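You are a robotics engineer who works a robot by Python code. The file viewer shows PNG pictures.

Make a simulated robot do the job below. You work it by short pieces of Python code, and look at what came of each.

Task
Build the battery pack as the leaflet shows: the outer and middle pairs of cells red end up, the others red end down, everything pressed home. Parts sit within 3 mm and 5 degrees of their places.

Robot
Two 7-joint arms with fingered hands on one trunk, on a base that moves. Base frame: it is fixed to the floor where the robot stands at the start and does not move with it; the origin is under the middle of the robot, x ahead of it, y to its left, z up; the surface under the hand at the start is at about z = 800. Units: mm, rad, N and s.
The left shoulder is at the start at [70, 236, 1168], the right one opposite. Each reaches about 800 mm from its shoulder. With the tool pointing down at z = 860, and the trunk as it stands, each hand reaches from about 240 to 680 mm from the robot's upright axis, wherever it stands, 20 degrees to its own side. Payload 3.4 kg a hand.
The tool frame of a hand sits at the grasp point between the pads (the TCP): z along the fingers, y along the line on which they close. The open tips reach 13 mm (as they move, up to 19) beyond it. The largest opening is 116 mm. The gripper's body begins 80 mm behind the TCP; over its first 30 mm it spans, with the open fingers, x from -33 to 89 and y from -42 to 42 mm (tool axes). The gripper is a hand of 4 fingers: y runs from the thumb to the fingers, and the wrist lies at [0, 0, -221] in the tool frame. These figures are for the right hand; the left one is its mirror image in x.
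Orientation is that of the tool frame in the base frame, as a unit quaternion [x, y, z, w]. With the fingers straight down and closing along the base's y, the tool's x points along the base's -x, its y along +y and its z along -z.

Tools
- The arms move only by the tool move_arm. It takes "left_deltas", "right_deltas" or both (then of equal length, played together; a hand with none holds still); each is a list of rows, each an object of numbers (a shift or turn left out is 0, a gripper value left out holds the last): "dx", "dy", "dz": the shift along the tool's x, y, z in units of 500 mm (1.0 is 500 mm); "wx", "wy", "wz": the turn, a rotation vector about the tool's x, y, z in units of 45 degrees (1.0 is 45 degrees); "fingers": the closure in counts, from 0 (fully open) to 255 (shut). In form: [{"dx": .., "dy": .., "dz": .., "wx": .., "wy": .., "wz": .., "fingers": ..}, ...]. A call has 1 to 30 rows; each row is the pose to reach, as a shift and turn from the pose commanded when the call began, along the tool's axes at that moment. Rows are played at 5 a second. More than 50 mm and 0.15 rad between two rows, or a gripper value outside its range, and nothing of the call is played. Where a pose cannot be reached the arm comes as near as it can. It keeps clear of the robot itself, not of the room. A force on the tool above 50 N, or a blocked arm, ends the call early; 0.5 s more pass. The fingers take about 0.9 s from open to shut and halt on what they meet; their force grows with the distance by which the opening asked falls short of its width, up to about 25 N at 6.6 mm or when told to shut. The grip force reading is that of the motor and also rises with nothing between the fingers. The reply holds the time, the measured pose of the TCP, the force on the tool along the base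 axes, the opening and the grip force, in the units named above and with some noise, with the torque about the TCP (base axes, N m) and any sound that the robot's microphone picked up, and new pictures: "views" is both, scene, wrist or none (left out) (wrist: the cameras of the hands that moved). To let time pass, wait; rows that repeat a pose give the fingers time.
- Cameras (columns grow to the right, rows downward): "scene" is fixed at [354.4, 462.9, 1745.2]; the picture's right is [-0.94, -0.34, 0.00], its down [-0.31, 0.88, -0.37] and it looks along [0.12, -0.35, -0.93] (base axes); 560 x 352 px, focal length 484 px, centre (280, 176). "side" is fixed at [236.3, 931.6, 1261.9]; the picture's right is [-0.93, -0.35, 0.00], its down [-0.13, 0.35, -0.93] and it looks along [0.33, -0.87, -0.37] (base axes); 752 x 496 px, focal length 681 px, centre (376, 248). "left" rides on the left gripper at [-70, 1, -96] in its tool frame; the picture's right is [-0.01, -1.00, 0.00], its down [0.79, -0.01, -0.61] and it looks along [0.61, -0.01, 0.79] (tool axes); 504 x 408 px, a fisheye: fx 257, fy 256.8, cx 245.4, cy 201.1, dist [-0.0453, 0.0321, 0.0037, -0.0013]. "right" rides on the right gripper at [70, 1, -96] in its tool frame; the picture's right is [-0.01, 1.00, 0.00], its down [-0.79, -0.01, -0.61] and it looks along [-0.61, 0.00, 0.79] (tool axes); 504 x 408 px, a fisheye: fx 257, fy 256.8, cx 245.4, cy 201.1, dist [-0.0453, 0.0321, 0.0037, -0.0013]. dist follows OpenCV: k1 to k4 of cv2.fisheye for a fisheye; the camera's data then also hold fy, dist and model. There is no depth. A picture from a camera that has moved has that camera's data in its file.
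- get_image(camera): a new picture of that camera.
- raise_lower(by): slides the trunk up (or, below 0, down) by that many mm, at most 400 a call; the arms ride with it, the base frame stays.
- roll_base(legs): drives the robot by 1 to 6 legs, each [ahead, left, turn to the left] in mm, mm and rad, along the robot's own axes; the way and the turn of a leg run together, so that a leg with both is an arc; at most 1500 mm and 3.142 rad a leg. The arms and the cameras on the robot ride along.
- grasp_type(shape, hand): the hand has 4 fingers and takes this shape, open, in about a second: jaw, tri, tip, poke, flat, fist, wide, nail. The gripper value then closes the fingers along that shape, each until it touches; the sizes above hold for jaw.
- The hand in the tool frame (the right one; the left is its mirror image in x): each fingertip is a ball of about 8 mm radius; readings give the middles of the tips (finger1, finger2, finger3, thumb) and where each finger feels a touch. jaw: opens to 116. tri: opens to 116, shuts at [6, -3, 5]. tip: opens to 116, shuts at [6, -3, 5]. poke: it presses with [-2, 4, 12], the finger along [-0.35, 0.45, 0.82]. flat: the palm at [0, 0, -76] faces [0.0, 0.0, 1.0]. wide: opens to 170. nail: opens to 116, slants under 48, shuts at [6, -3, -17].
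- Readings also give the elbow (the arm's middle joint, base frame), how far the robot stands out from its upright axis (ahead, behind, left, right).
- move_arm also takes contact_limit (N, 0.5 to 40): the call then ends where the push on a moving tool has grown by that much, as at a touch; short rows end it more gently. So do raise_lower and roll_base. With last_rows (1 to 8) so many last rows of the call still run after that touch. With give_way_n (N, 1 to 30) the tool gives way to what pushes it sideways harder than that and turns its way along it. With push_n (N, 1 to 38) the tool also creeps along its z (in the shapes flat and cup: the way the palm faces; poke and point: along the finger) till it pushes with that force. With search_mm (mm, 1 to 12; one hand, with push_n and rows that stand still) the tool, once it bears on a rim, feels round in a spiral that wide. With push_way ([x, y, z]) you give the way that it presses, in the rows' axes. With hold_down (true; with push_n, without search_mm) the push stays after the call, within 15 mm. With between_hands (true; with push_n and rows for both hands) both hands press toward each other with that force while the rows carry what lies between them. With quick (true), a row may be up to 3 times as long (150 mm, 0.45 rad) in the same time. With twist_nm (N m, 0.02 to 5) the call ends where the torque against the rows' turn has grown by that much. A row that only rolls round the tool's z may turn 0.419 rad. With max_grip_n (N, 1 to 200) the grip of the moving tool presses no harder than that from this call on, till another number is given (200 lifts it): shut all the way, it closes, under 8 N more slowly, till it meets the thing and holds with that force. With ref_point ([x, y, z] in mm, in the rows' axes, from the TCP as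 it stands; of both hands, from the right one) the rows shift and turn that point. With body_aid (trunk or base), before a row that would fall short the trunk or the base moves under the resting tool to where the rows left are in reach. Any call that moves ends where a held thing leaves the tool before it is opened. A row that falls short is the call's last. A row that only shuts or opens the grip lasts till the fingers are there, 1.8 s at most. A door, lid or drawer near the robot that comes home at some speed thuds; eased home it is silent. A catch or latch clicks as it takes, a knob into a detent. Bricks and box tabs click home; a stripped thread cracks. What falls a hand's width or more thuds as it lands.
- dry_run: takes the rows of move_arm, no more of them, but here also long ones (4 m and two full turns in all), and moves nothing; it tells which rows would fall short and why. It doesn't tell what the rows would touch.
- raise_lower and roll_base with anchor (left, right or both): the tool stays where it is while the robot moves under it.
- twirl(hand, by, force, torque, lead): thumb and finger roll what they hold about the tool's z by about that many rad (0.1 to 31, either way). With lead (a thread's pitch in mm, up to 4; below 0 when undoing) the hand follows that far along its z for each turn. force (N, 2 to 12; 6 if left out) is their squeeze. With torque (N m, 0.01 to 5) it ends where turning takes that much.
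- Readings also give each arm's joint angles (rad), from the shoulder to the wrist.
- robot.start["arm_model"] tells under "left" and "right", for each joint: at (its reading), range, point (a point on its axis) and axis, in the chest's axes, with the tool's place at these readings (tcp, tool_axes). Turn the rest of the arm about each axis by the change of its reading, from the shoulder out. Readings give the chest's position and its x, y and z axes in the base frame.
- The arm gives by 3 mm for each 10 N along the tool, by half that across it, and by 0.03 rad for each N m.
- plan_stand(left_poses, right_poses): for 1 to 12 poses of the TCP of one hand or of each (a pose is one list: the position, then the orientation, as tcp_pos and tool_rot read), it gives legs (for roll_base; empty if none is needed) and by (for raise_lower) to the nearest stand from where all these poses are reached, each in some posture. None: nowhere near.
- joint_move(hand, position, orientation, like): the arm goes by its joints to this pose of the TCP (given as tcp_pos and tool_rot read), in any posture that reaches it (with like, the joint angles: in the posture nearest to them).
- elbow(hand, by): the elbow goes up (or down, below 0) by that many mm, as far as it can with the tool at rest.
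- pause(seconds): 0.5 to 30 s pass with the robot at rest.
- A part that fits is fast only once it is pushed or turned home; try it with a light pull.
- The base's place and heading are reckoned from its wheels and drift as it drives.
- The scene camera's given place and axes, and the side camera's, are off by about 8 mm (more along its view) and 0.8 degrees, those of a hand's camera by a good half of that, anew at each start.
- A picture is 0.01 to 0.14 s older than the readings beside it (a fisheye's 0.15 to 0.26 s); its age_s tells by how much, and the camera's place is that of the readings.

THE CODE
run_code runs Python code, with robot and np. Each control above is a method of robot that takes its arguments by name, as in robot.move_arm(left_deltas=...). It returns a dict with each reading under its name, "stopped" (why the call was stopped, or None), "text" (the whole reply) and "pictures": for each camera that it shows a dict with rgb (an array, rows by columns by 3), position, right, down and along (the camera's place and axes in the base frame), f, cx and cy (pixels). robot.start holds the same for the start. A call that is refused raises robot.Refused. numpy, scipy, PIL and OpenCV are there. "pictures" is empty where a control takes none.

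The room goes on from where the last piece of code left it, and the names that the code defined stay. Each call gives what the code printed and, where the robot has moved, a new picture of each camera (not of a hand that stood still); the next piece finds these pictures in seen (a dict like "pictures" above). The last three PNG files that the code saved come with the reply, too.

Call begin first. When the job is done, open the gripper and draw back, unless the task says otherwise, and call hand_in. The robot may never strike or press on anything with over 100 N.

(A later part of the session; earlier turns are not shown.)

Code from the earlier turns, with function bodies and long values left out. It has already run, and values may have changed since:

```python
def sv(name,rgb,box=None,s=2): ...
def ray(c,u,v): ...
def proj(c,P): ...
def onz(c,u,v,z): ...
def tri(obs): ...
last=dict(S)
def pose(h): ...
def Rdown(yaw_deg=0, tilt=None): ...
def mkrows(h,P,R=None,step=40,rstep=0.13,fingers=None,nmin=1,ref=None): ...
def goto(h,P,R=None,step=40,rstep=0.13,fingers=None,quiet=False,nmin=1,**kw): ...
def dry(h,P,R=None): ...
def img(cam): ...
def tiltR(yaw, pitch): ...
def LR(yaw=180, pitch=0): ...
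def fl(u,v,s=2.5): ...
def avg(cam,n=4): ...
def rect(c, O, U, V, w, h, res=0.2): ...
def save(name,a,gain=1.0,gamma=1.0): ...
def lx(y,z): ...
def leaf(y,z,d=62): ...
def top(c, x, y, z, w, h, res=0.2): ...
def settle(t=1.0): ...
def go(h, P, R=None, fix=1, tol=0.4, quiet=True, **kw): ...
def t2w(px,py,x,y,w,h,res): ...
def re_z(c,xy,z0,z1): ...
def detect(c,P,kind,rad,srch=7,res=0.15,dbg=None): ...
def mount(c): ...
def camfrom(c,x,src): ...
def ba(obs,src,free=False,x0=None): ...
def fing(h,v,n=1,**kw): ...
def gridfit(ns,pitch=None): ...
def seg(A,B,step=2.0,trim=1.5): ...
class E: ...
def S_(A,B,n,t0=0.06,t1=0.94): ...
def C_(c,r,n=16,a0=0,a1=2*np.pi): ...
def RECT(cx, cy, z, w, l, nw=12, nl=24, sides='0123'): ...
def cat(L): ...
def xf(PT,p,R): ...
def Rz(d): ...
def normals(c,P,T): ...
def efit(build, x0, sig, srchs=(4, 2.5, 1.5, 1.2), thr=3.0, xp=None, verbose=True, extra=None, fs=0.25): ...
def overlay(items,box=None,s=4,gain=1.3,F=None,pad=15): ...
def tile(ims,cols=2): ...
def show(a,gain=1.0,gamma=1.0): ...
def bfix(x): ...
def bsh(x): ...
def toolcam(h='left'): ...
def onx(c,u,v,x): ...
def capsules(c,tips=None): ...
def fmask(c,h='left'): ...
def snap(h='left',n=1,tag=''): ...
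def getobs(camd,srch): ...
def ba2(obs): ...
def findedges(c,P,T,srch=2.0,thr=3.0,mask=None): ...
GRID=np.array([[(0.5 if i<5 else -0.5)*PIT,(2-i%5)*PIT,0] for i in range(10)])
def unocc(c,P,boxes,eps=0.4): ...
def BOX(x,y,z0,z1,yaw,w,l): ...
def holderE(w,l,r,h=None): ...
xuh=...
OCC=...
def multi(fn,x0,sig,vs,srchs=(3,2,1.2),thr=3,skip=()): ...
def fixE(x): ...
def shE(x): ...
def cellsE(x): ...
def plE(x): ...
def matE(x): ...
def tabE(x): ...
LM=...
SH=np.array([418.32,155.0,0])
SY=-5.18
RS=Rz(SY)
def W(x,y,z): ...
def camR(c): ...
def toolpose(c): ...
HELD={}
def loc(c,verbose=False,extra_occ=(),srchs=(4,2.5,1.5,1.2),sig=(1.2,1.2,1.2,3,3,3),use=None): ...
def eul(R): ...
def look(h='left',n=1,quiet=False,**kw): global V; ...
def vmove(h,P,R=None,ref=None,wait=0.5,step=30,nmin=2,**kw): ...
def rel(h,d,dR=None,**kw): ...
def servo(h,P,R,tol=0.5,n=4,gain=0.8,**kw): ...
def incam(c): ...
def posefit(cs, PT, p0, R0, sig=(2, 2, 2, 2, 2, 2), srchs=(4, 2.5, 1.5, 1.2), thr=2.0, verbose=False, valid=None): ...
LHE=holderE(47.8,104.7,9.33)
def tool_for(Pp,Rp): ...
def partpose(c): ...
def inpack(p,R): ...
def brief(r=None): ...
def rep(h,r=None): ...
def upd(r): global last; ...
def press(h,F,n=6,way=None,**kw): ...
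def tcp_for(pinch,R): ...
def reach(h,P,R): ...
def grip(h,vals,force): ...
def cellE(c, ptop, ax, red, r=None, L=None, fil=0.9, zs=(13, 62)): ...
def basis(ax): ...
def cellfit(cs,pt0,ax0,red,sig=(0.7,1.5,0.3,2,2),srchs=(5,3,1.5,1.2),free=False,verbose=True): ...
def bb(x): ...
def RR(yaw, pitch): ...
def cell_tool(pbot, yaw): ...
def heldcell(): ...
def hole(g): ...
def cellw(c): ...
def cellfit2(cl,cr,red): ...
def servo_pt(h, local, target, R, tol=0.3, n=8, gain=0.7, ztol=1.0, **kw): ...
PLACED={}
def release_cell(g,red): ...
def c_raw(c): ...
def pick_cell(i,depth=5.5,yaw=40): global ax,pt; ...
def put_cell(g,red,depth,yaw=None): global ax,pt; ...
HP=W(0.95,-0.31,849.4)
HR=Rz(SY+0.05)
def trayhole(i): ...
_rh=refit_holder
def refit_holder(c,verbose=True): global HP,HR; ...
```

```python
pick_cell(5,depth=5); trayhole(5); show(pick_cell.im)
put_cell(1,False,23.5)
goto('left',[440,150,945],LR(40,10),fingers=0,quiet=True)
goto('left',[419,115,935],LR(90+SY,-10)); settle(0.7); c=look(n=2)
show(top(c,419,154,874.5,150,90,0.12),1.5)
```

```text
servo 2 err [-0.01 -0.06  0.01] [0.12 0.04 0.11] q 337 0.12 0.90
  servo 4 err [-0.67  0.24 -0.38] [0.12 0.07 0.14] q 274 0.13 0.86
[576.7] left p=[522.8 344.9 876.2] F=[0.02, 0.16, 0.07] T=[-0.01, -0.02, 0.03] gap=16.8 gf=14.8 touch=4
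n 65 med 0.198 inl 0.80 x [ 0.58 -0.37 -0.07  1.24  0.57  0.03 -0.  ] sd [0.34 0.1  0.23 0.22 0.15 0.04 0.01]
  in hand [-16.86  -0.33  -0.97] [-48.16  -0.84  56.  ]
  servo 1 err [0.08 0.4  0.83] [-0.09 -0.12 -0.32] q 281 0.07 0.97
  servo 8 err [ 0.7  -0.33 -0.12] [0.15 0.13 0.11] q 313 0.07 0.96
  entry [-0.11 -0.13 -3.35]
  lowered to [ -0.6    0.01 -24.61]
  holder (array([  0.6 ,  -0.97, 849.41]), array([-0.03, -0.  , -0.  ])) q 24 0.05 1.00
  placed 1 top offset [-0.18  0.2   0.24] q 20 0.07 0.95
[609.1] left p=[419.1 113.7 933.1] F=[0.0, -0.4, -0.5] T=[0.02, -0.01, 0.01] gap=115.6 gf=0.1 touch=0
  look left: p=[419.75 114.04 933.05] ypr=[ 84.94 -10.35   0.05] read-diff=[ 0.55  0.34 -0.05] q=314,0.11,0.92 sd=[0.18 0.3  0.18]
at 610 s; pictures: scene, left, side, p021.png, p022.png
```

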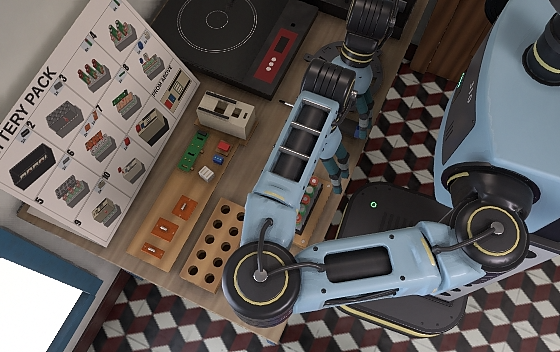

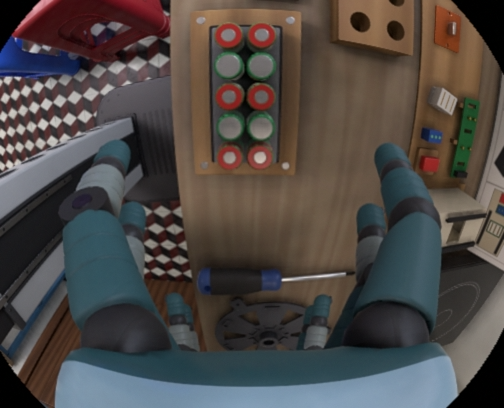

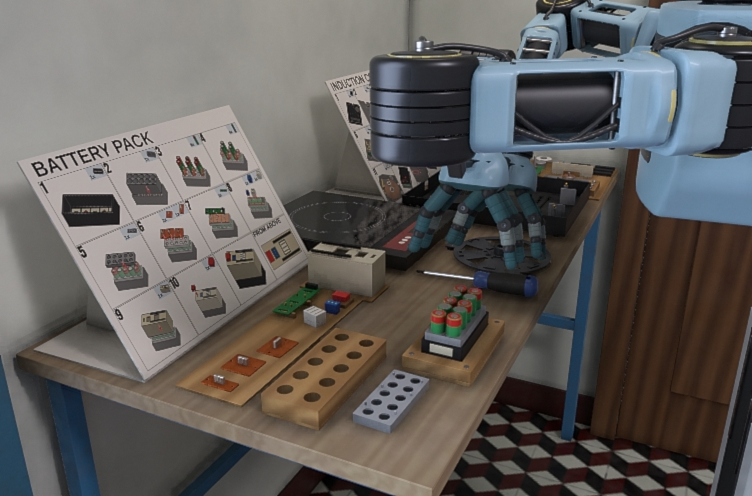

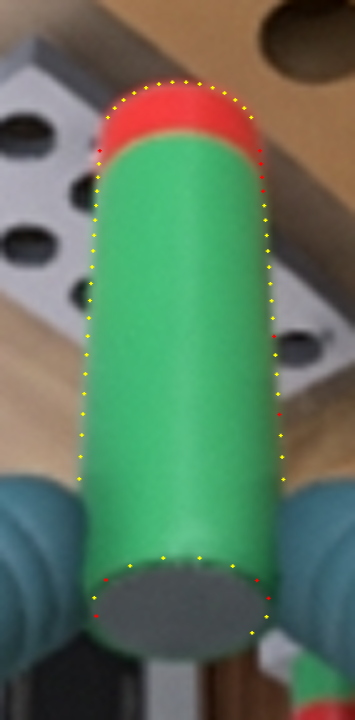

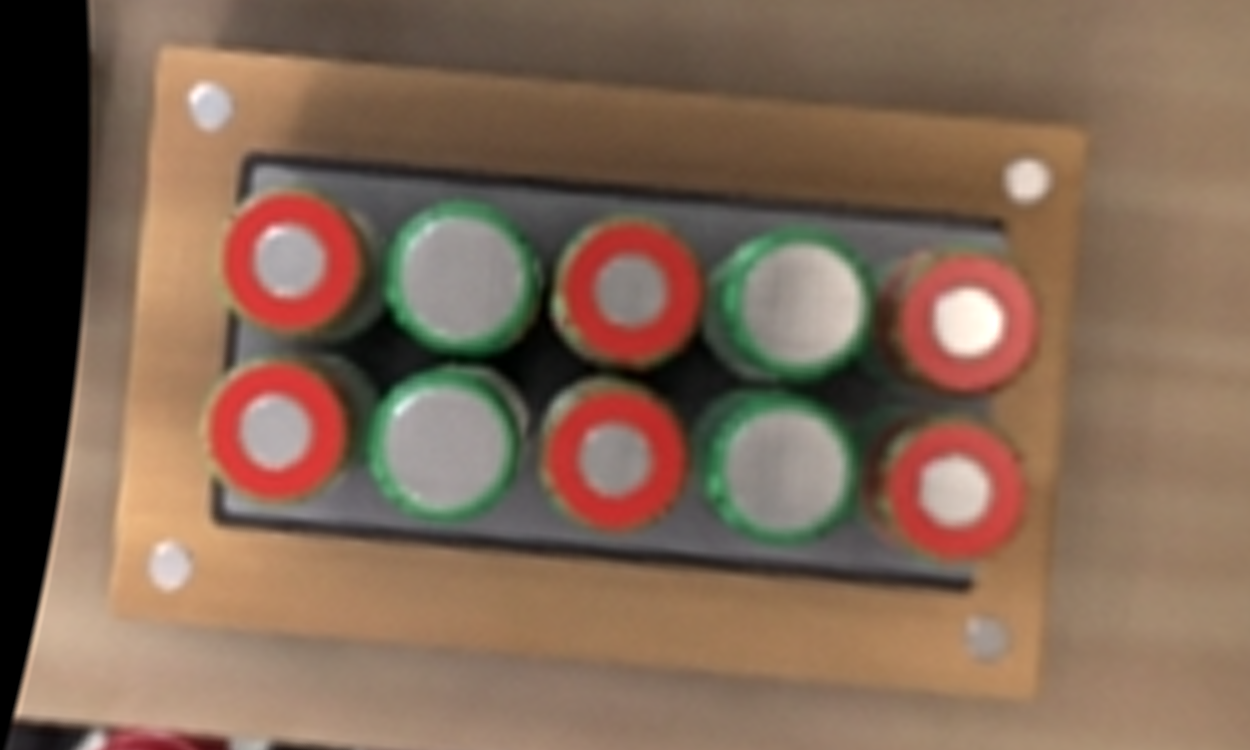

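```python
def topsE(x): return xf(cat([C_(GRID[g],4.09 if PLACED[g] else 7.3,16) for g in range(10)]),x[:3],Rz(x[3]))
xt=efit(lambda x:[(c,*topsE(x))],[*HP[:2],874.5,SY],[2,2,2,1],(2,1.2)); print(inpack(xt[:3],Rz(xt[3])))
LM['tops']=topsE(xt)
PC=np.r_[xt[:2],0];PY=xt[3]
def WP(x,y,z): return PC+Rz(PY).apply([x,y,0])+[0,0,z]
Rv=LR(90+PY,0)
fing('left',244,3)
for yy in(20.45,0,-20.45):
    vmove('left',WP(0,yy,897),Rv); look(quiet=True); servo('left',WP(0,yy,895),Rv,1.0,n=2)
    rel('left',[0,0,-12],step=2,contact_limit=4); z0=last['left_tcp_pos'][2]
    press('left',30,10); print('   sank',z0-last['left_tcp_pos'][2])
    rel('left',[0,0,18],step=9); look()
```

```text
n 160 med 0.203 inl 0.70 x [418.92 154.31 874.59  -4.88] sd [0.05 0.04 0.23 0.09]
(array([  0.66,  -0.63, 874.59]), array([0.3, 0. , 0. ]))
  servo 1 err [ 0.29  0.17 -0.51] [-0.03  0.27  0.22] q 319 0.13 0.84
[618.2] left p=[417.3 174.6 888.4] F=[-1.0, 0.9, 1.5] T=[0.0, -0.01, -0.01] gap=5.3 gf=0.1 touch=4
   >> stopped in row 6 (left hand): the force on the tool changed by as much as was asked; the commanded pose now lies on the row's line, as far along as the tool got
[621.4] left p=[417.7 174.1 887.9] F=[-0.49, 0.86, 26.28] T=[0.11, 0.12, 0.07] gap=5.3 gf=0.1 touch=4
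   sank 0.5
  look left: p=[420.3  173.5  895.85] ypr=[84.9  -0.03 -0.31] read-diff=[ 1.6   0.   -0.05] q=330,0.11,0.85 sd=[0.13 0.17 0.12]
  servo 1 err [ 0.7   0.31 -0.12] [ 0.14  0.03 -0.24] q 298 0.16 0.76
[628.8] left p=[418.  154.  889.1] F=[0.5, 0.2, 2.0] T=[0.05, -0.02, 0.02] gap=4.6 gf=0.1 touch=4
   >> stopped in row 7 (left hand): the force on the tool changed by as much as was asked; the commanded pose now lies on the row's line, as far along as the tool got
[631.6] left p=[417.6 153.5 888.9] F=[-0.53, 0.99, 26.03] T=[0.11, 0.02, -0.01] gap=3.8 gf=0.0 touch=4
   sank 0.3000000000000682
  look left: p=[418.84 154.85 895.75] ypr=[85.31 -0.06 -0.15] read-diff=[0.74 0.05 0.25] q=296,0.15,0.75 sd=[0.11 0.15 0.13]
  servo 1 err [ 0.41  0.26 -0.01] [-0.03  0.09  0.25] q 278 0.24 0.66
[639.8] left p=[415.5 133.6 888.6] F=[-0.5, 0.3, 1.1] T=[0.01, 0.0, 0.01] gap=5.2 gf=0.0 touch=4
   >> stopped in row 7 (left hand): the force on the tool changed by as much as was asked; the commanded pose now lies on the row's line, as far along as the tool got
[642.6] left p=[415.8 133.6 887.8] F=[0.15, 1.17, 25.77] T=[0.09, -0.07, -0.01] gap=4.3 gf=0.0 touch=4
   sank 1.1000000000000227
  look left: p=[416.21 135.17 894.81] ypr=[85.27  0.09  0.23] read-diff=[-0.09 -0.03  0.41] q=263,0.22,0.67 sd=[0.11 0.17 0.13]
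at 644 s; pictures: scene, left, side
```

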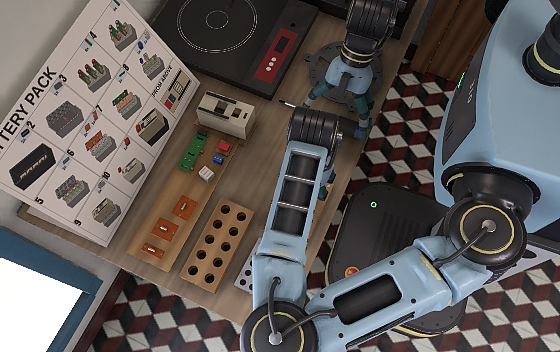

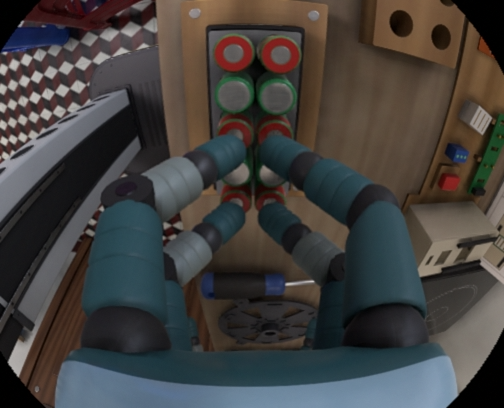

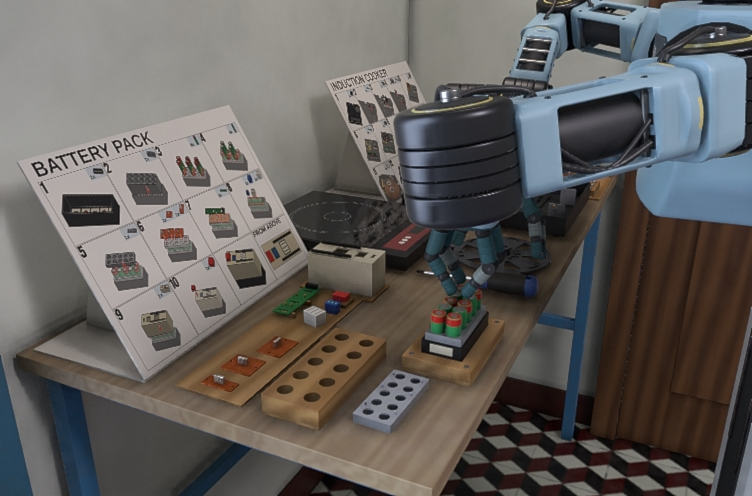

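```python
LM.pop('tops'); LM.pop('lh')
UP=xuh[:3].copy();UY=xuh[3]
goto('left',[445,230,935],LR(40,0),fingers=110,quiet=True)
Ru=LR(UY-90,0)
print(reach('left',[457,297,880],LR(-40,0)))
goto('left',[457,290,925],LR(-40,0),quiet=True)
print(reach('left',[UP[0],UP[1],814],Ru))
goto('left',[UP[0],UP[1],870],Ru); settle(.5); c=look()
servo('left',[UP[0],UP[1],845],Ru,0.8,n=3); print(last['left_joint angles'],last['left_elbow'])
show(overlay(V['fit'][0],F=V['fit'][1],s=2.5,box=(0,0,504,408)))
```

```text
ok
ok
[651.6] left p=[455.7 297.7 870.8] F=[0.4, -0.2, 0.2] T=[-0.02, -0.05, 0.0] gap=66.5 gf=0.1 touch=0
  look left: p=[456.07 297.25 871.38] ypr=[-97.19  -0.04   0.09] read-diff=[ 0.47 -0.35  0.48] q=377,0.12,0.94 sd=[0.14 0.18 0.09]
  servo 2 err [-0.18 -0.19  0.42] [ 0.03  0.13 -0.12] q 353 0.13 0.88
[1.258, 1.381, -1.588, 2.204, -1.819, 1.346, -2.416] [242.1, 500.9, 1142.2]
at 655 s; pictures: scene, left, side, p023.png
```

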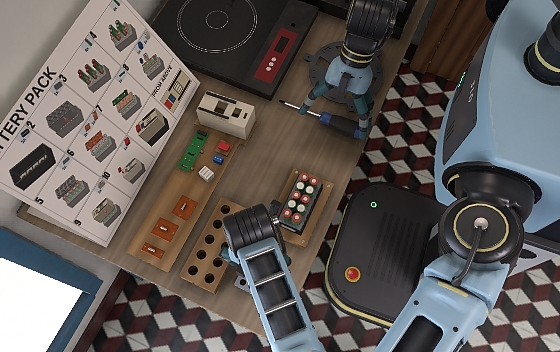

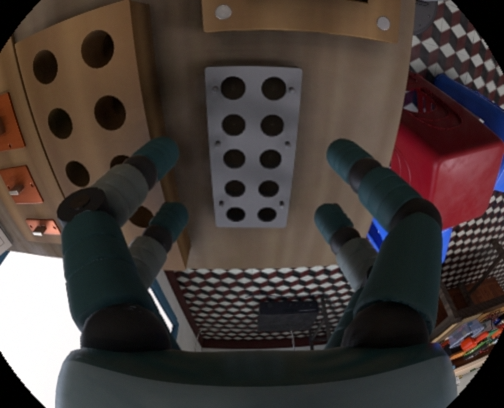

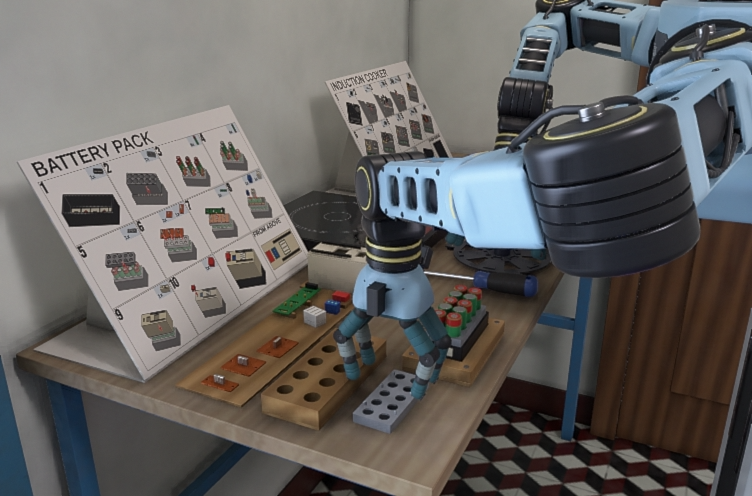

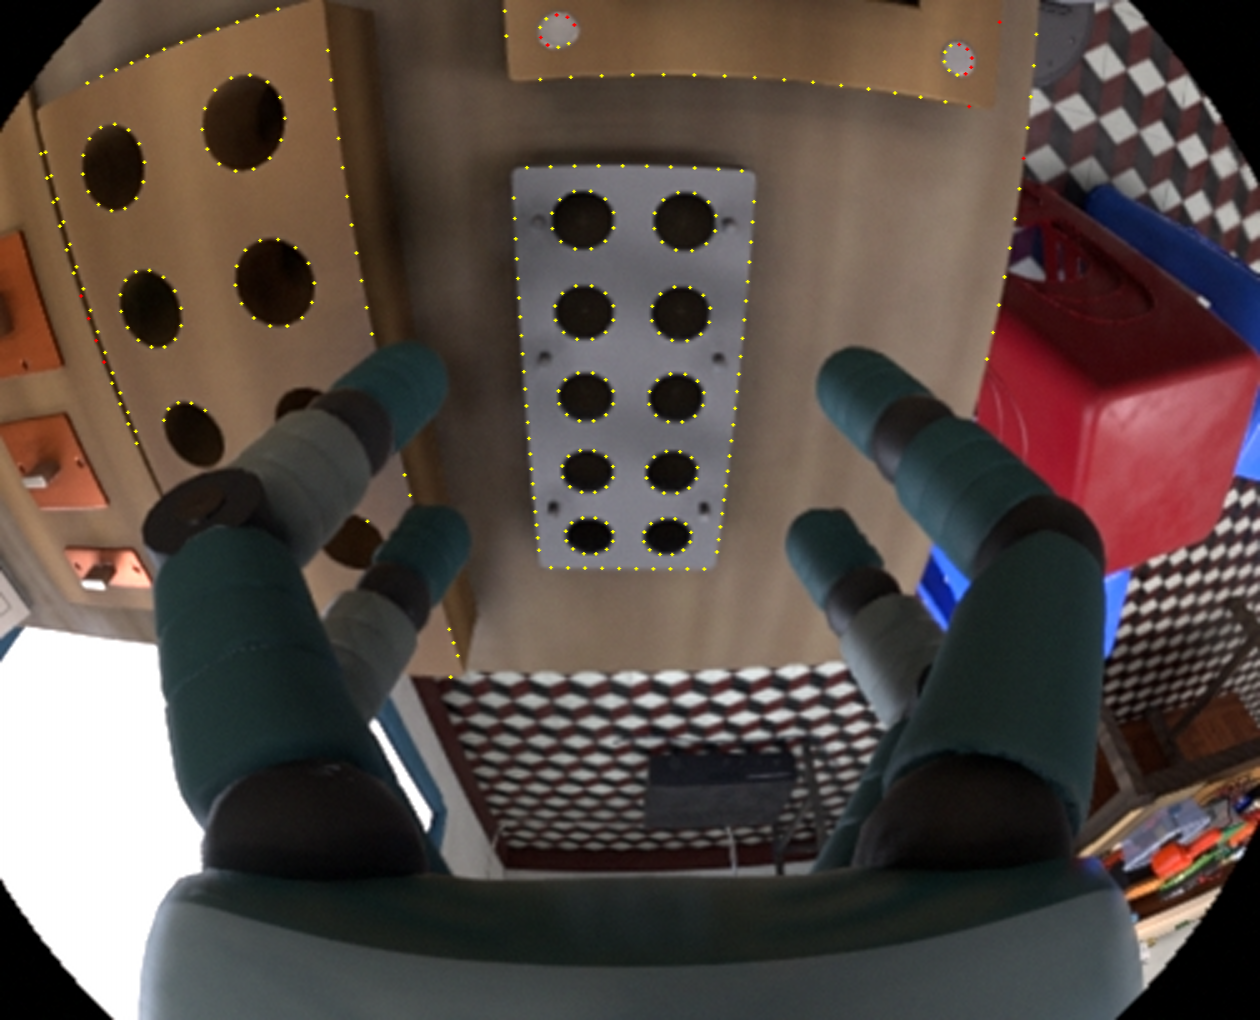

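```python
fing('left',244,4); look(quiet=True)
servo('left',[UP[0],UP[1],830],Ru,0.8,n=2)
r=rel('left',[0,0,-12],step=1.5,contact_limit=3); look(); 
LM.pop('uh'); OCC.pop('uh')
rel('left',[-20,7,0],step=3,contact_limit=8); rep('left')
rel('left',[0,0,24],step=8); fing('left',118,4)
c=look()
UHE=holderE(47.85,104.7,6.36)
up,uR=posefit([c],UHE,UP+[-19,6.5,0],Rz(UY),sig=(3,3,.2,.1,.1,3),srchs=(8,5,2.5,1.2),verbose=True); print(up,uR.as_euler('ZYX',degrees=True))
show(overlay(efit.last[0],F=efit.last[1],s=3))
```

```text
servo 1 err [ 0.12 -0.77 -0.02] [ 0.03  0.18 -0.11] q 241 0.13 0.88
[659.7] left p=[457.3 295.9 825.3] F=[-0.6, -1.2, 0.2] T=[0.0, -0.02, 0.02] gap=5.7 gf=0.0 touch=0
   >> stopped in row 6 (left hand): the force on the tool changed by as much as was asked; the commanded pose now lies on the row's line, as far along as the tool got
  look left: p=[457.28 296.8  824.77] ypr=[-97.15  -0.03   0.18] read-diff=[ 0.18  0.9  -0.63] q=221,0.14,0.85 sd=[0.1  0.12 0.06]
[662.8] left p=[437.3 305.  826.2] F=[0.26, -0.04, 0.03] T=[0.0, -0.03, -0.01] gap=5.7 gf=0.1 touch=0
  look left: p=[436.85 303.84 848.9 ] ypr=[-97.19  -0.01   0.11] read-diff=[ 1.65 -0.26 -0.3 ] q=156,0.12,0.86 sd=[0.18 0.2  0.13]
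n 96 med 0.112 inl 0.78 x [-1.27 -3.39  0.01  0.02 -0.01 -0.28] sd [0.06 0.07 0.14 0.09 0.1  0.1 ]
[436.87 299.98 811.03] [-7.56 -0.01  0.02]
at 666 s; pictures: scene, left, side, p024.png
```

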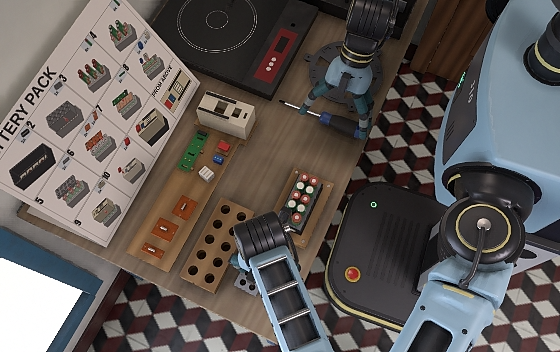

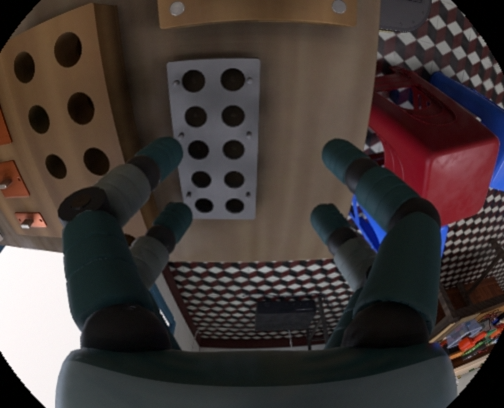

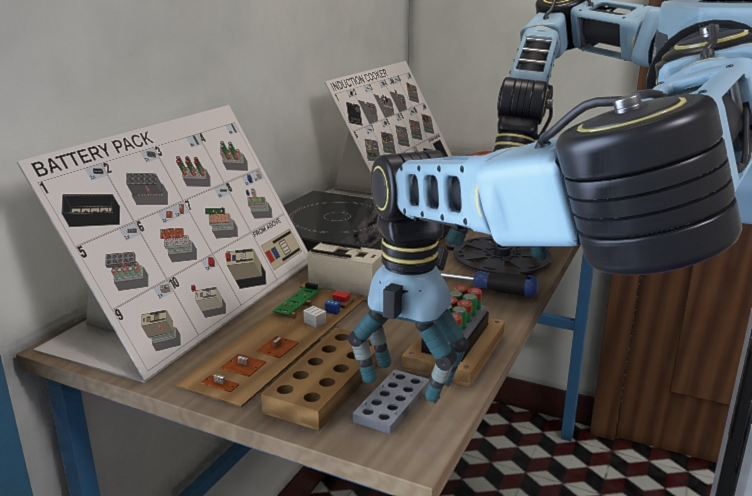

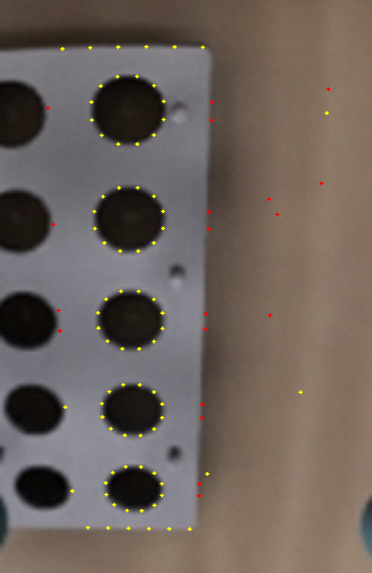

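```python
up,uR=posefit([c],UHE,UP,Rz(UY),sig=(3,3,.2,.1,.1,3),srchs=(5,2.5,1.2),verbose=True); print(up)
fing('left',244,4)
vmove('left',[up[0],up[1],832],Ru); look(quiet=True); servo('left',[up[0],up[1],828],Ru,0.8,n=2)
press('left',4,6)
rel('left',[-20,7,0],step=2.5,push_n=4,wait=0); rep('left')
rel('left',[0,0,26],step=8); fing('left',118,4)
c=look()
show(top(c,440,300,811,140,120,0.2),1.5)
```

```text
n 174 med 0.095 inl 1.00 x [-0.07  0.39  0.12  0.03 -0.02 -0.29] sd [0.04 0.05 0.11 0.08 0.1  0.06]
[457.06 297.26 811.14]
  servo 1 err [ 0.23 -0.08 -0.15] [ 0.05  0.02 -0.12] q 153 0.13 0.84
[673.5] left p=[456.4 296.2 824.4] F=[0.1, 0.17, 1.42] T=[0.09, -0.07, 0.0] gap=4.7 gf=0.2 touch=4
[676.0] left p=[436.3 304.6 825.5] F=[-0.6, 0.0, 2.0] T=[0.07, 0.04, -0.01] gap=4.8 gf=0.1 touch=4
  look left: p=[436.66 303.89 850.02] ypr=[-97.17  -0.14  -0.03] read-diff=[ 0.26 -0.41 -0.68] q=155,0.10,0.86 sd=[0.18 0.2  0.13]
at 680 s; pictures: scene, side, p025.png
```

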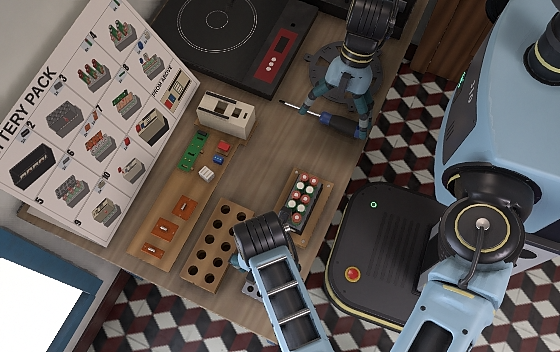

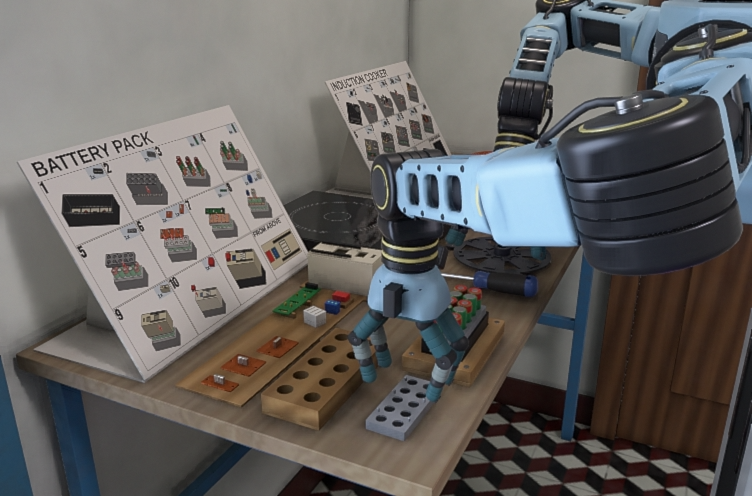

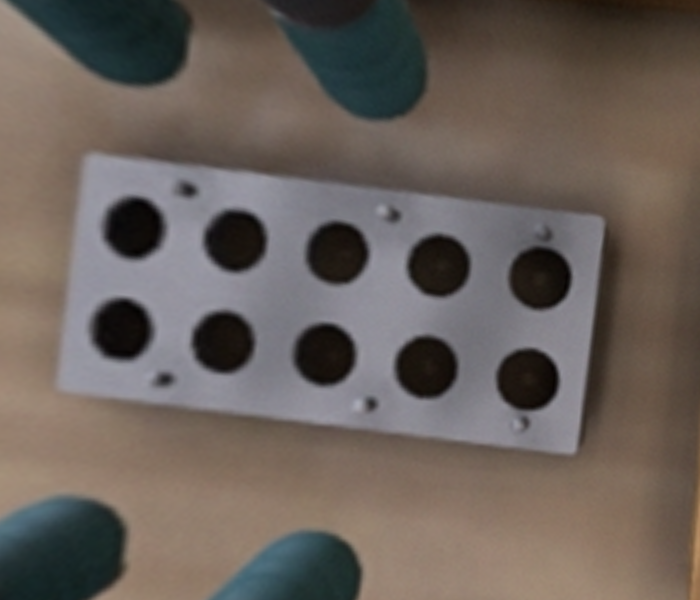

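```python
up,uR=posefit([c],UHE,np.array([439.3,303.7,811.0]),Rz(-7.2),sig=(3,3,.2,.1,.1,3),srchs=(3,2,1.2),verbose=True); UY=uR.as_euler('ZYX',degrees=True)[0]; print(up,UY)
LM['uh']=xf(UHE,up,uR); Ru=LR(UY-90,0)
fing('left',126,2)
vmove('left',[up[0],up[1],822],Ru,step=8,contact_limit=3); look(quiet=True)
servo('left',[up[0],up[1],819],Ru,0.6,n=3)
press('left',3,5); c=look()
LM.pop('uh')
r=upd(robot.move_arm(left_deltas=[{'fingers':v} for v in(135,143,150,160,170,170,170)],max_grip_n=14,push_n=2)); rep('left'); print(r['left_fingertips'],r.get('left_touch'))
c=look()
hp=c['Rt'].inv().apply(up-c['p']); hR=c['Rt'].inv()*uR
hp,hR=posefit([incam(c)],UHE,hp,hR,verbose=True)
rel('left',[0,0,16],step=4); rep('left'); c=look()
hp,hR=posefit([incam(c)],UHE,hp,hR,verbose=True); print(hp,partpose(c)[0],partpose(c)[1].as_euler('ZYX',degrees=True))
```

```text
n 184 med 0.114 inl 1.00 x [-0.1   0.05  0.11  0.02 -0.01  0.16] sd [0.03 0.06 0.11 0.08 0.1  0.06]
[439.2  303.75 811.11] -7.041412408216352
  servo 2 err [-0.46  0.54  0.84] [-0.35  0.08  0.07] q 294 0.12 0.97
[687.9] left p=[439.3 301.7 812.7] F=[0.21, -0.07, -0.08] T=[-0.02, 0.03, 0.01] gap=57.7 gf=0.0 touch=0
  look left: p=[439.58 303.7  814.55] ypr=[-97.12   0.36   0.05] read-diff=[0.28 2.   1.85] q=290,0.12,0.96 sd=[0.09 0.09 0.04]
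[689.7] left p=[440.4 303.  813. ] F=[0.22, -0.31, 1.7] T=[-0.02, -0.05, -0.02] gap=44.6 gf=13.9 touch=4
[[-18.7, 28.7, 4.3], [18.4, 28.6, 4.5], [19.2, -28.9, 4.0], [-18.9, -29.5, 4.0]] [[-19.6, 25.4, 5.0], [19.2, 23.9, 4.6], [18.9, -25.0, 3.9], [-19.0, -23.7, 3.7]]
  look left: p=[440.2  303.17 813.34] ypr=[-97.1    0.42   0.09] read-diff=[-0.2   0.17  0.34] q=115,0.09,0.93 sd=[0.17 0.13 0.08]
n 164 med 0.124 inl 0.99 x [ 0.05  1.21 -0.33  0.23 -0.06  0.45] sd [0.06 0.03 0.11 0.25 0.11 0.05]
[691.6] left p=[439.9 303.5 828.9] F=[0.04, -0.16, -0.29] T=[0.01, -0.04, 0.0] gap=44.5 gf=13.9 touch=4
  look left: p=[439.74 303.12 829.06] ypr=[-97.12   0.37  -0.02] read-diff=[-0.16 -0.38  0.16] q=132,0.09,0.91 sd=[0.17 0.15 0.1 ]
n 162 med 0.106 inl 0.99 x [ 0.03 -0.01  0.08  0.28 -0.37 -0.01] sd [0.06 0.03 0.12 0.24 0.12 0.05]
[0.51 0.13 1.98] [439.93 303.62 827.08] [-7.49  0.62 -0.46]
at 692 s; pictures: scene, left, side
```

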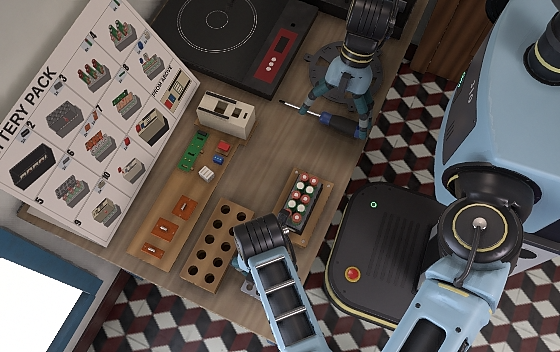

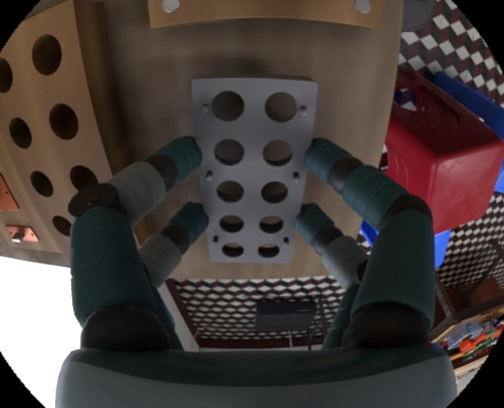

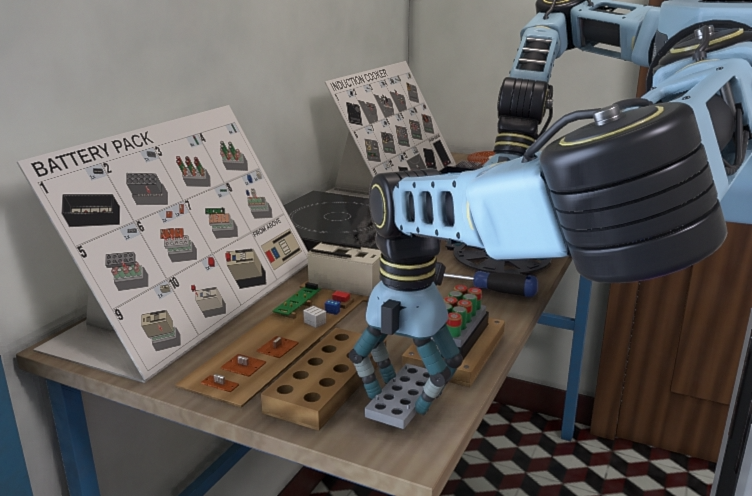

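```python
hR=hR*Rz(180)
HELD['left']=(hp+hR.apply([0,0,-5.5]),hR,np.array([24,52.4,5.5]))
goto('left',[455,290,925],Ru,step=20,quiet=True)
goto('left',[465,260,925],LR(-5,0),quiet=True,rstep=0.1)
goto('left',[480,170,925],LR(85,0),quiet=True,rstep=0.1)
P_,R_=tool_for([470,125,915],Rz(PY)); goto('left',P_,R_); settle(0.7); c1=look(n=2)
hp,hR=posefit([incam(c1)],UHE,hp,hR,verbose=True,srchs=(2.5,1.2))
def heldbox(c,m=-1.5):
    a,b,d=HELD['left']; return (c['p']+c['Rt'].apply(a),c['Rt']*b,d)
def topsE2(x): return xf(cat([C_(GRID[g],x[4] if PLACED[g] else x[5],16) for g in range(10)]),x[:3],Rz(x[3]))
x0=[*PC[:2],874.55,PY,4.09,7.3]
val=unocc(c1,topsE2(x0)[0],[heldbox(c1)],-1.5)
xt=efit(lambda x:[(c1,*topsE2(x),val)],x0,[2,2,.1,1,.2,.2],(2.5,1.2)); print(inpack(xt[:3],Rz(xt[3])))
show(overlay(efit.last[0],F=efit.last[1],s=5))
```

```text
[702.4] left p=[473.4 125.6 916.7] F=[-0.9, -0.3, -0.8] T=[0.02, 0.02, 0.0] gap=44.6 gf=13.7 touch=4
  look left: p=[473.23 125.47 916.14] ypr=[85.65  0.97  0.28] read-diff=[-0.17 -0.13 -0.56] q=111,0.11,0.92 sd=[0.31 0.32 0.24]
n 159 med 0.101 inl 0.92 x [-0.04 -0.26 -0.08 -0.18 -0.02 -0.16] sd [0.07 0.03 0.12 0.25 0.12 0.05]
n 96 med 0.275 inl 0.61 x [418.16 154.4  874.52  -6.03   4.11   7.35] sd [0.11 0.06 0.1  0.17 0.04 0.09]
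(array([ -0.11,  -0.61, 874.52]), array([-0.85,  0.  ,  0.  ]))
at 703 s; pictures: scene, left, side, p026.png
```

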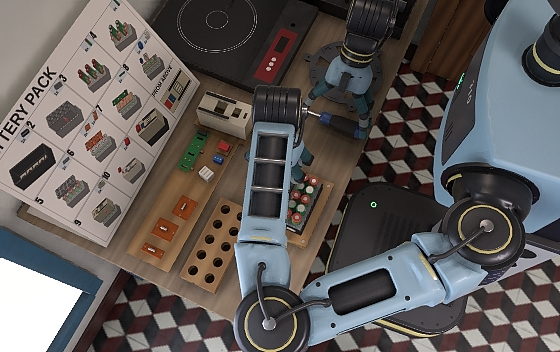

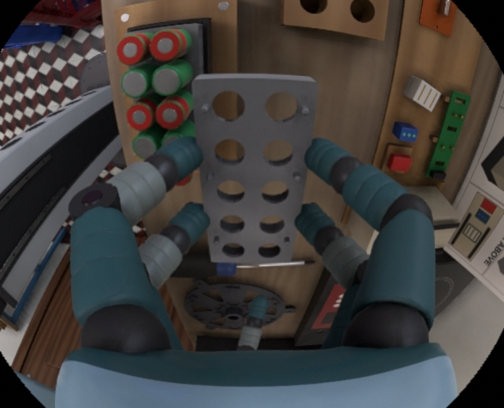

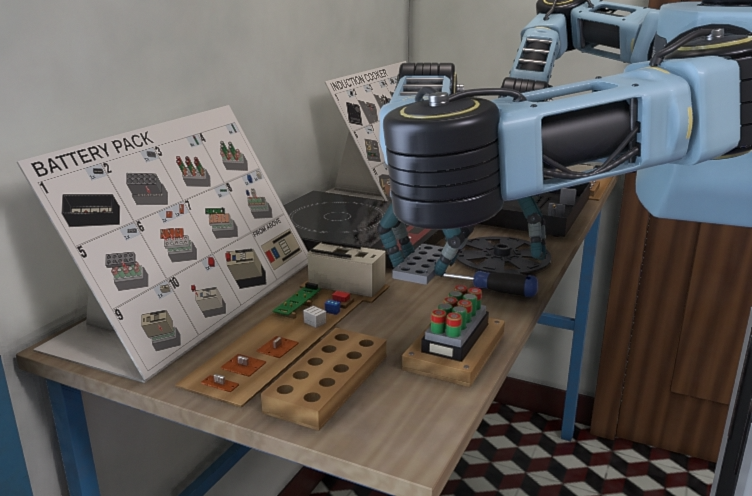

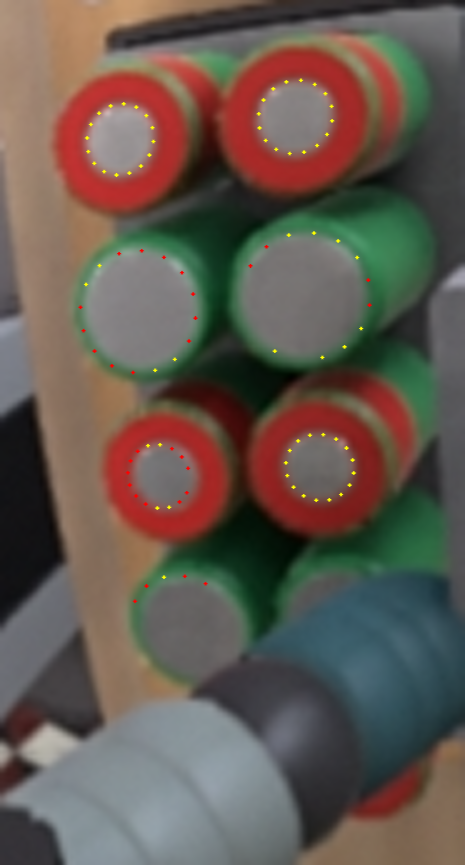

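```python
P_,R_=tool_for([413,88,912],Rz(SY)); goto('left',P_,R_,step=20,contact_limit=4); settle(0.7); c2=look(n=2)
def eachcell(cs):
    out={}
    for g in range(10):
        t=WP(*GRID[g][:2],874.55); PT=C_(t,4.09 if PLACED[g] else 7.35,16)
        use=[c for c in cs if unocc(c,PT[0],[heldbox(c)] if 'left' in HELD else [],-1.0).all() and not c['mask'][tuple(proj(c,t).round().astype(int)[::-1])]]
        if not use: continue
        x=efit(lambda x:[(c,PT[0]+[x[0],x[1],0],PT[1]) for c in use],[0,0],[1.5,1.5],(3,1.5),verbose=False)
        if efit.q[2]>0.7: out[g]=t+[x[0],x[1],0]
    return out
o1=eachcell([c1]);o2=eachcell([c2])
for g in range(10): print(g,[RS.inv().apply(o[g]-SH)[:2]-GRID[g][:2] if g in o else None for o in(o1,o2)])
_rh(c2); show(overlay(efit.last[0],F=efit.last[1],s=5))
```

```text
[707.0] left p=[410.   85.5 912.8] F=[0.1, 0.8, -1.1] T=[0.02, -0.03, -0.02] gap=44.6 gf=13.9 touch=4
  look left: p=[410.4   85.96 912.64] ypr=[85.28  0.86  0.32] read-diff=[ 0.4   0.36 -0.26] q=52,0.05,1.00 sd=[0.29 0.95 0.76]
0 [array([ 0.49, -0.82]), None]
1 [None, None]
2 [array([-0.2 , -0.67]), array([-0.05, -1.  ])]
3 [None, None]
4 [None, None]
5 [array([ 0.55, -0.49]), None]
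6 [array([ 0.86, -0.11]), None]
7 [array([ 0.77, -0.46]), array([ 0.8 , -0.81])]
8 [None, None]
9 [None, None]
  holder (array([  0.22,  -1.  , 849.4 ]), array([0.21, 0.  , 0.  ])) q 10 0.07 1.00
at 708 s; pictures: scene, left, side, p027.png
```

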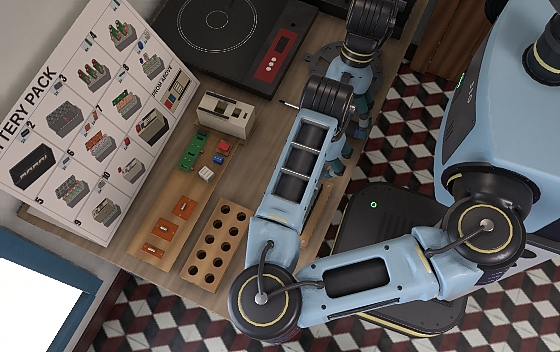

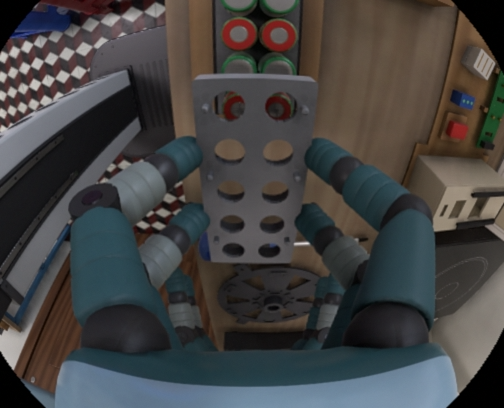

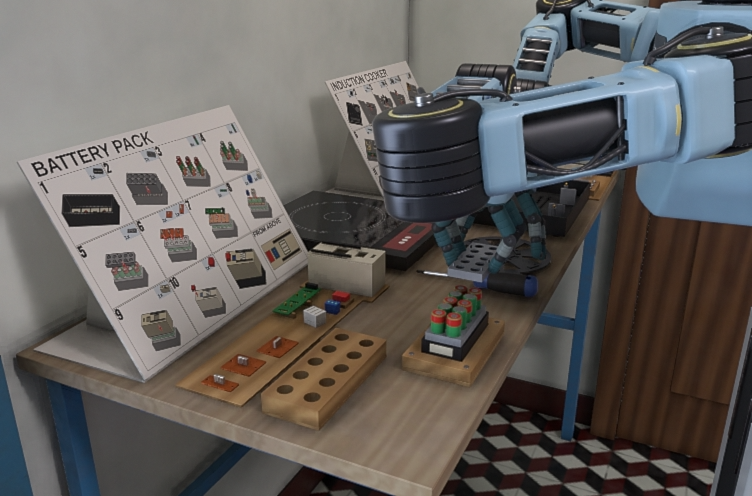

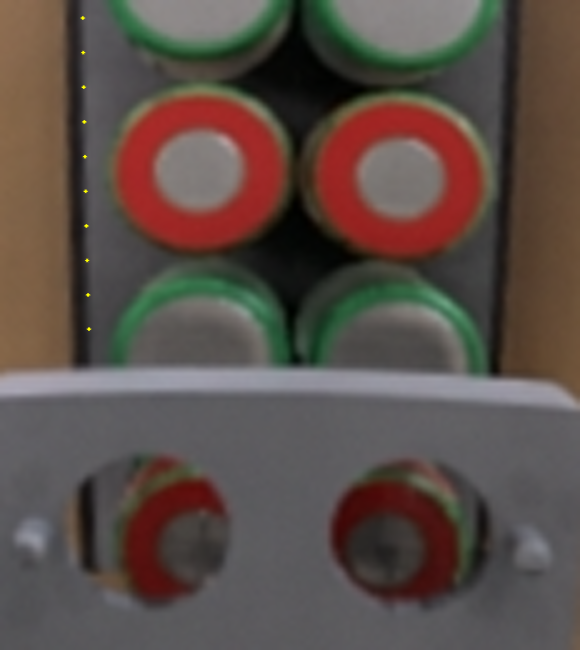

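```python
TG=W(0.4,-0.7,0)
P_,R_=tool_for(TG+[0,0,900],RS); goto('left',P_,R_,step=20); settle(0.5); c=look()
hp,hR=posefit([incam(c)],UHE,hp,hR,verbose=True,srchs=(1.5,1.2))
P_,R_=tool_for(TG+[0,0,888.5],RS); vmove('left',P_,R_,step=4,contact_limit=3); look()
servo_pt('left',hp,TG+[0,0,888],R_,tol=0.3,n=8)
print(inpack(*partpose(V)))
r=rel('left',[0,0,-11],step=1,contact_limit=4); rep('left'); c=look()
hp,hR=posefit([incam(c)],UHE,hp,hR,verbose=True,srchs=(2.5,1.2));print(inpack(*partpose(V)))
```

```text
[708.9] left p=[419.  155.9 903.1] F=[0.2, 0.1, -0.7] T=[-0.02, -0.06, -0.01] gap=44.6 gf=13.9 touch=4
  look left: p=[419.61 156.41 901.67] ypr=[85.25  0.64  0.57] read-diff=[ 0.71  0.61 -1.43] q=178,0.12,0.93 sd=[0.23 0.25 0.19]
n 160 med 0.122 inl 0.93 x [ 0.02 -0.03  0.05  0.01  0.01 -0.02] sd [0.06 0.03 0.11 0.25 0.12 0.05]
  look left: p=[418.75 155.81 890.  ] ypr=[84.72  0.63  0.61] read-diff=[ 0.25  0.71 -0.3 ] q=176,0.12,0.91 sd=[0.2  0.24 0.17]
  servo 8 err [-0.19 -0.55 -0.31] [ 0.19  0.2  -0.16] q 161 0.11 0.90
(array([  0.54,  -0.14, 888.31]), array([ 0.16, -0.21, -0.17]))
[723.4] left p=[419.6 154.6 879.3] F=[-0.77, 0.4, 0.19] T=[0.0, -0.02, -0.03] gap=44.0 gf=14.1 touch=4
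  look left: p=[419.19 155.32 878.82] ypr=[85.16  0.94  0.18] read-diff=[-0.41  0.72 -0.48] q=168,0.12,0.92 sd=[0.18 0.21 0.15]
n 156 med 0.160 inl 0.88 x [ 0.02 -0.43  0.08 -0.91 -0.11 -0.09] sd [0.06 0.03 0.12 0.28 0.13 0.05]
(array([  1.44,  -0.14, 876.8 ]), array([0.22, 0.66, 0.  ]))
at 723 s; pictures: scene, left, side
```

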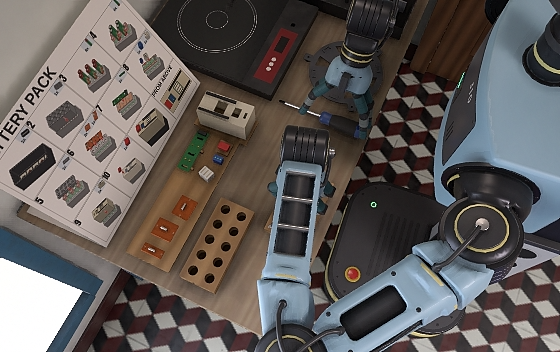

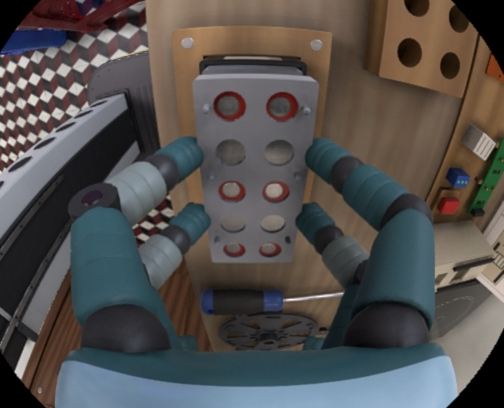

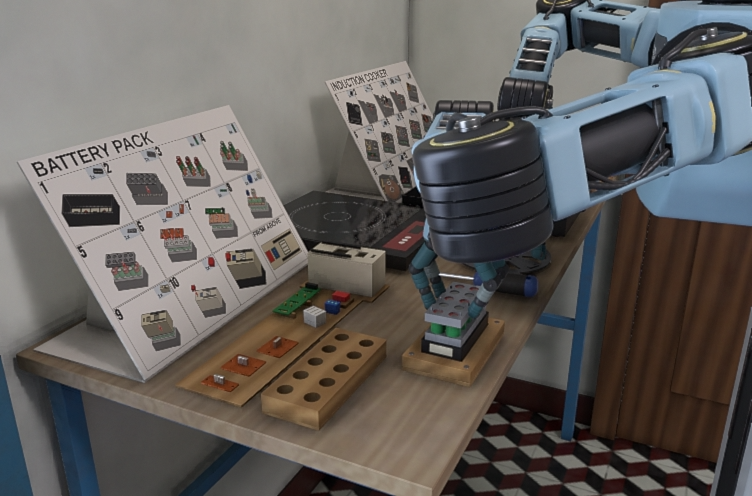

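```python
r=rel('left',[-0.8,0,-4],step=0.7,contact_limit=5); rep('left'); c=look()
hp,hR=posefit([incam(c)],UHE,hp,hR,srchs=(2.5,1.2));print(inpack(*partpose(V)))
upd(robot.move_arm(left_deltas=[{'fingers':v} for v in(140,125,115,115)])); HELD.pop('left')
rel('left',[0,0,26],step=10); c=look()
up,uR=posefit([c],UHE,W(0.8,-0.4,876.5),RS,verbose=True); print(inpack(up,uR))
fing('left',250,4)
Rv=LR(90+SY,0)
vmove('left',up+[0,0,19],Rv); look(quiet=True); servo('left',up+[0,0,17],Rv,0.9,n=2)
press('left',6,5); z0=last['left_tcp_pos'][2]
press('left',36,12); print('sank',z0-last['left_tcp_pos'][2])
rel('left',[0,0,30],step=8); fing('left',100,3); c=look()
up,uR=posefit([c],UHE,up,uR,verbose=True); print(inpack(up,uR))
```

```text
[725.3] left p=[418.8 153.7 878.5] F=[-0.3, -0.2, 0.2] T=[0.01, 0.01, 0.06] gap=44.1 gf=13.5 touch=4
   >> stopped in row 6 (left hand): the force on the tool changed by as much as was asked; the commanded pose now lies on the row's line, as far along as the tool got
[725.8] left p=[418.8 153.7 878.6] F=[0.11, 0.09, 0.19] T=[-0.02, -0.03, 0.0] gap=44.1 gf=14.1 touch=4
  look left: p=[418.63 154.63 878.61] ypr=[85.16  0.93  0.2 ] read-diff=[-0.17  0.93  0.01] q=169,0.12,0.90 sd=[0.17 0.21 0.14]
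(array([  0.86,  -0.86, 876.7 ]), array([0.19, 0.55, 0.05]))
  look left: p=[418.4  154.93 903.02] ypr=[85.19  1.02  0.22] read-diff=[-0.2   0.33  0.02] q=225,0.12,0.86 sd=[0.2  0.25 0.15]
n 181 med 0.139 inl 0.81 x [-0.16 -0.44  0.03 -0.08 -0.26  0.07] sd [0.03 0.07 0.15 0.16 0.35 0.06]
(array([  0.68,  -0.85, 876.53]), array([ 0.07, -0.27, -0.06]))
  servo 1 err [0.18 0.27 0.74] [-0.11 -0.31 -0.36] q 178 0.10 0.90
[737.4] left p=[418.9 153.6 889.3] F=[-0.02, 0.36, 2.67] T=[-0.08, -0.01, 0.0] gap=2.4 gf=0.0 touch=4
[740.1] left p=[419.3 153.3 889.2] F=[-0.66, 4.29, 32.64] T=[-0.47, 0.06, -0.01] gap=1.9 gf=0.1 touch=4
sank 0.09999999999990905
  look left: p=[418.82 153.97 908.23] ypr=[85.19 -0.05  0.31] read-diff=[ 1.02 -0.53  0.63] q=243,0.13,0.88 sd=[0.2  0.24 0.14]
n 181 med 0.137 inl 0.79 x [ 0.04 -0.22 -0.05  0.1   0.51 -0.03] sd [0.04 0.07 0.16 0.17 0.38 0.06]
(array([  0.74,  -1.06, 876.48]), array([ 0.04,  0.24, -0.01]))
at 743 s; pictures: scene, left, side
```

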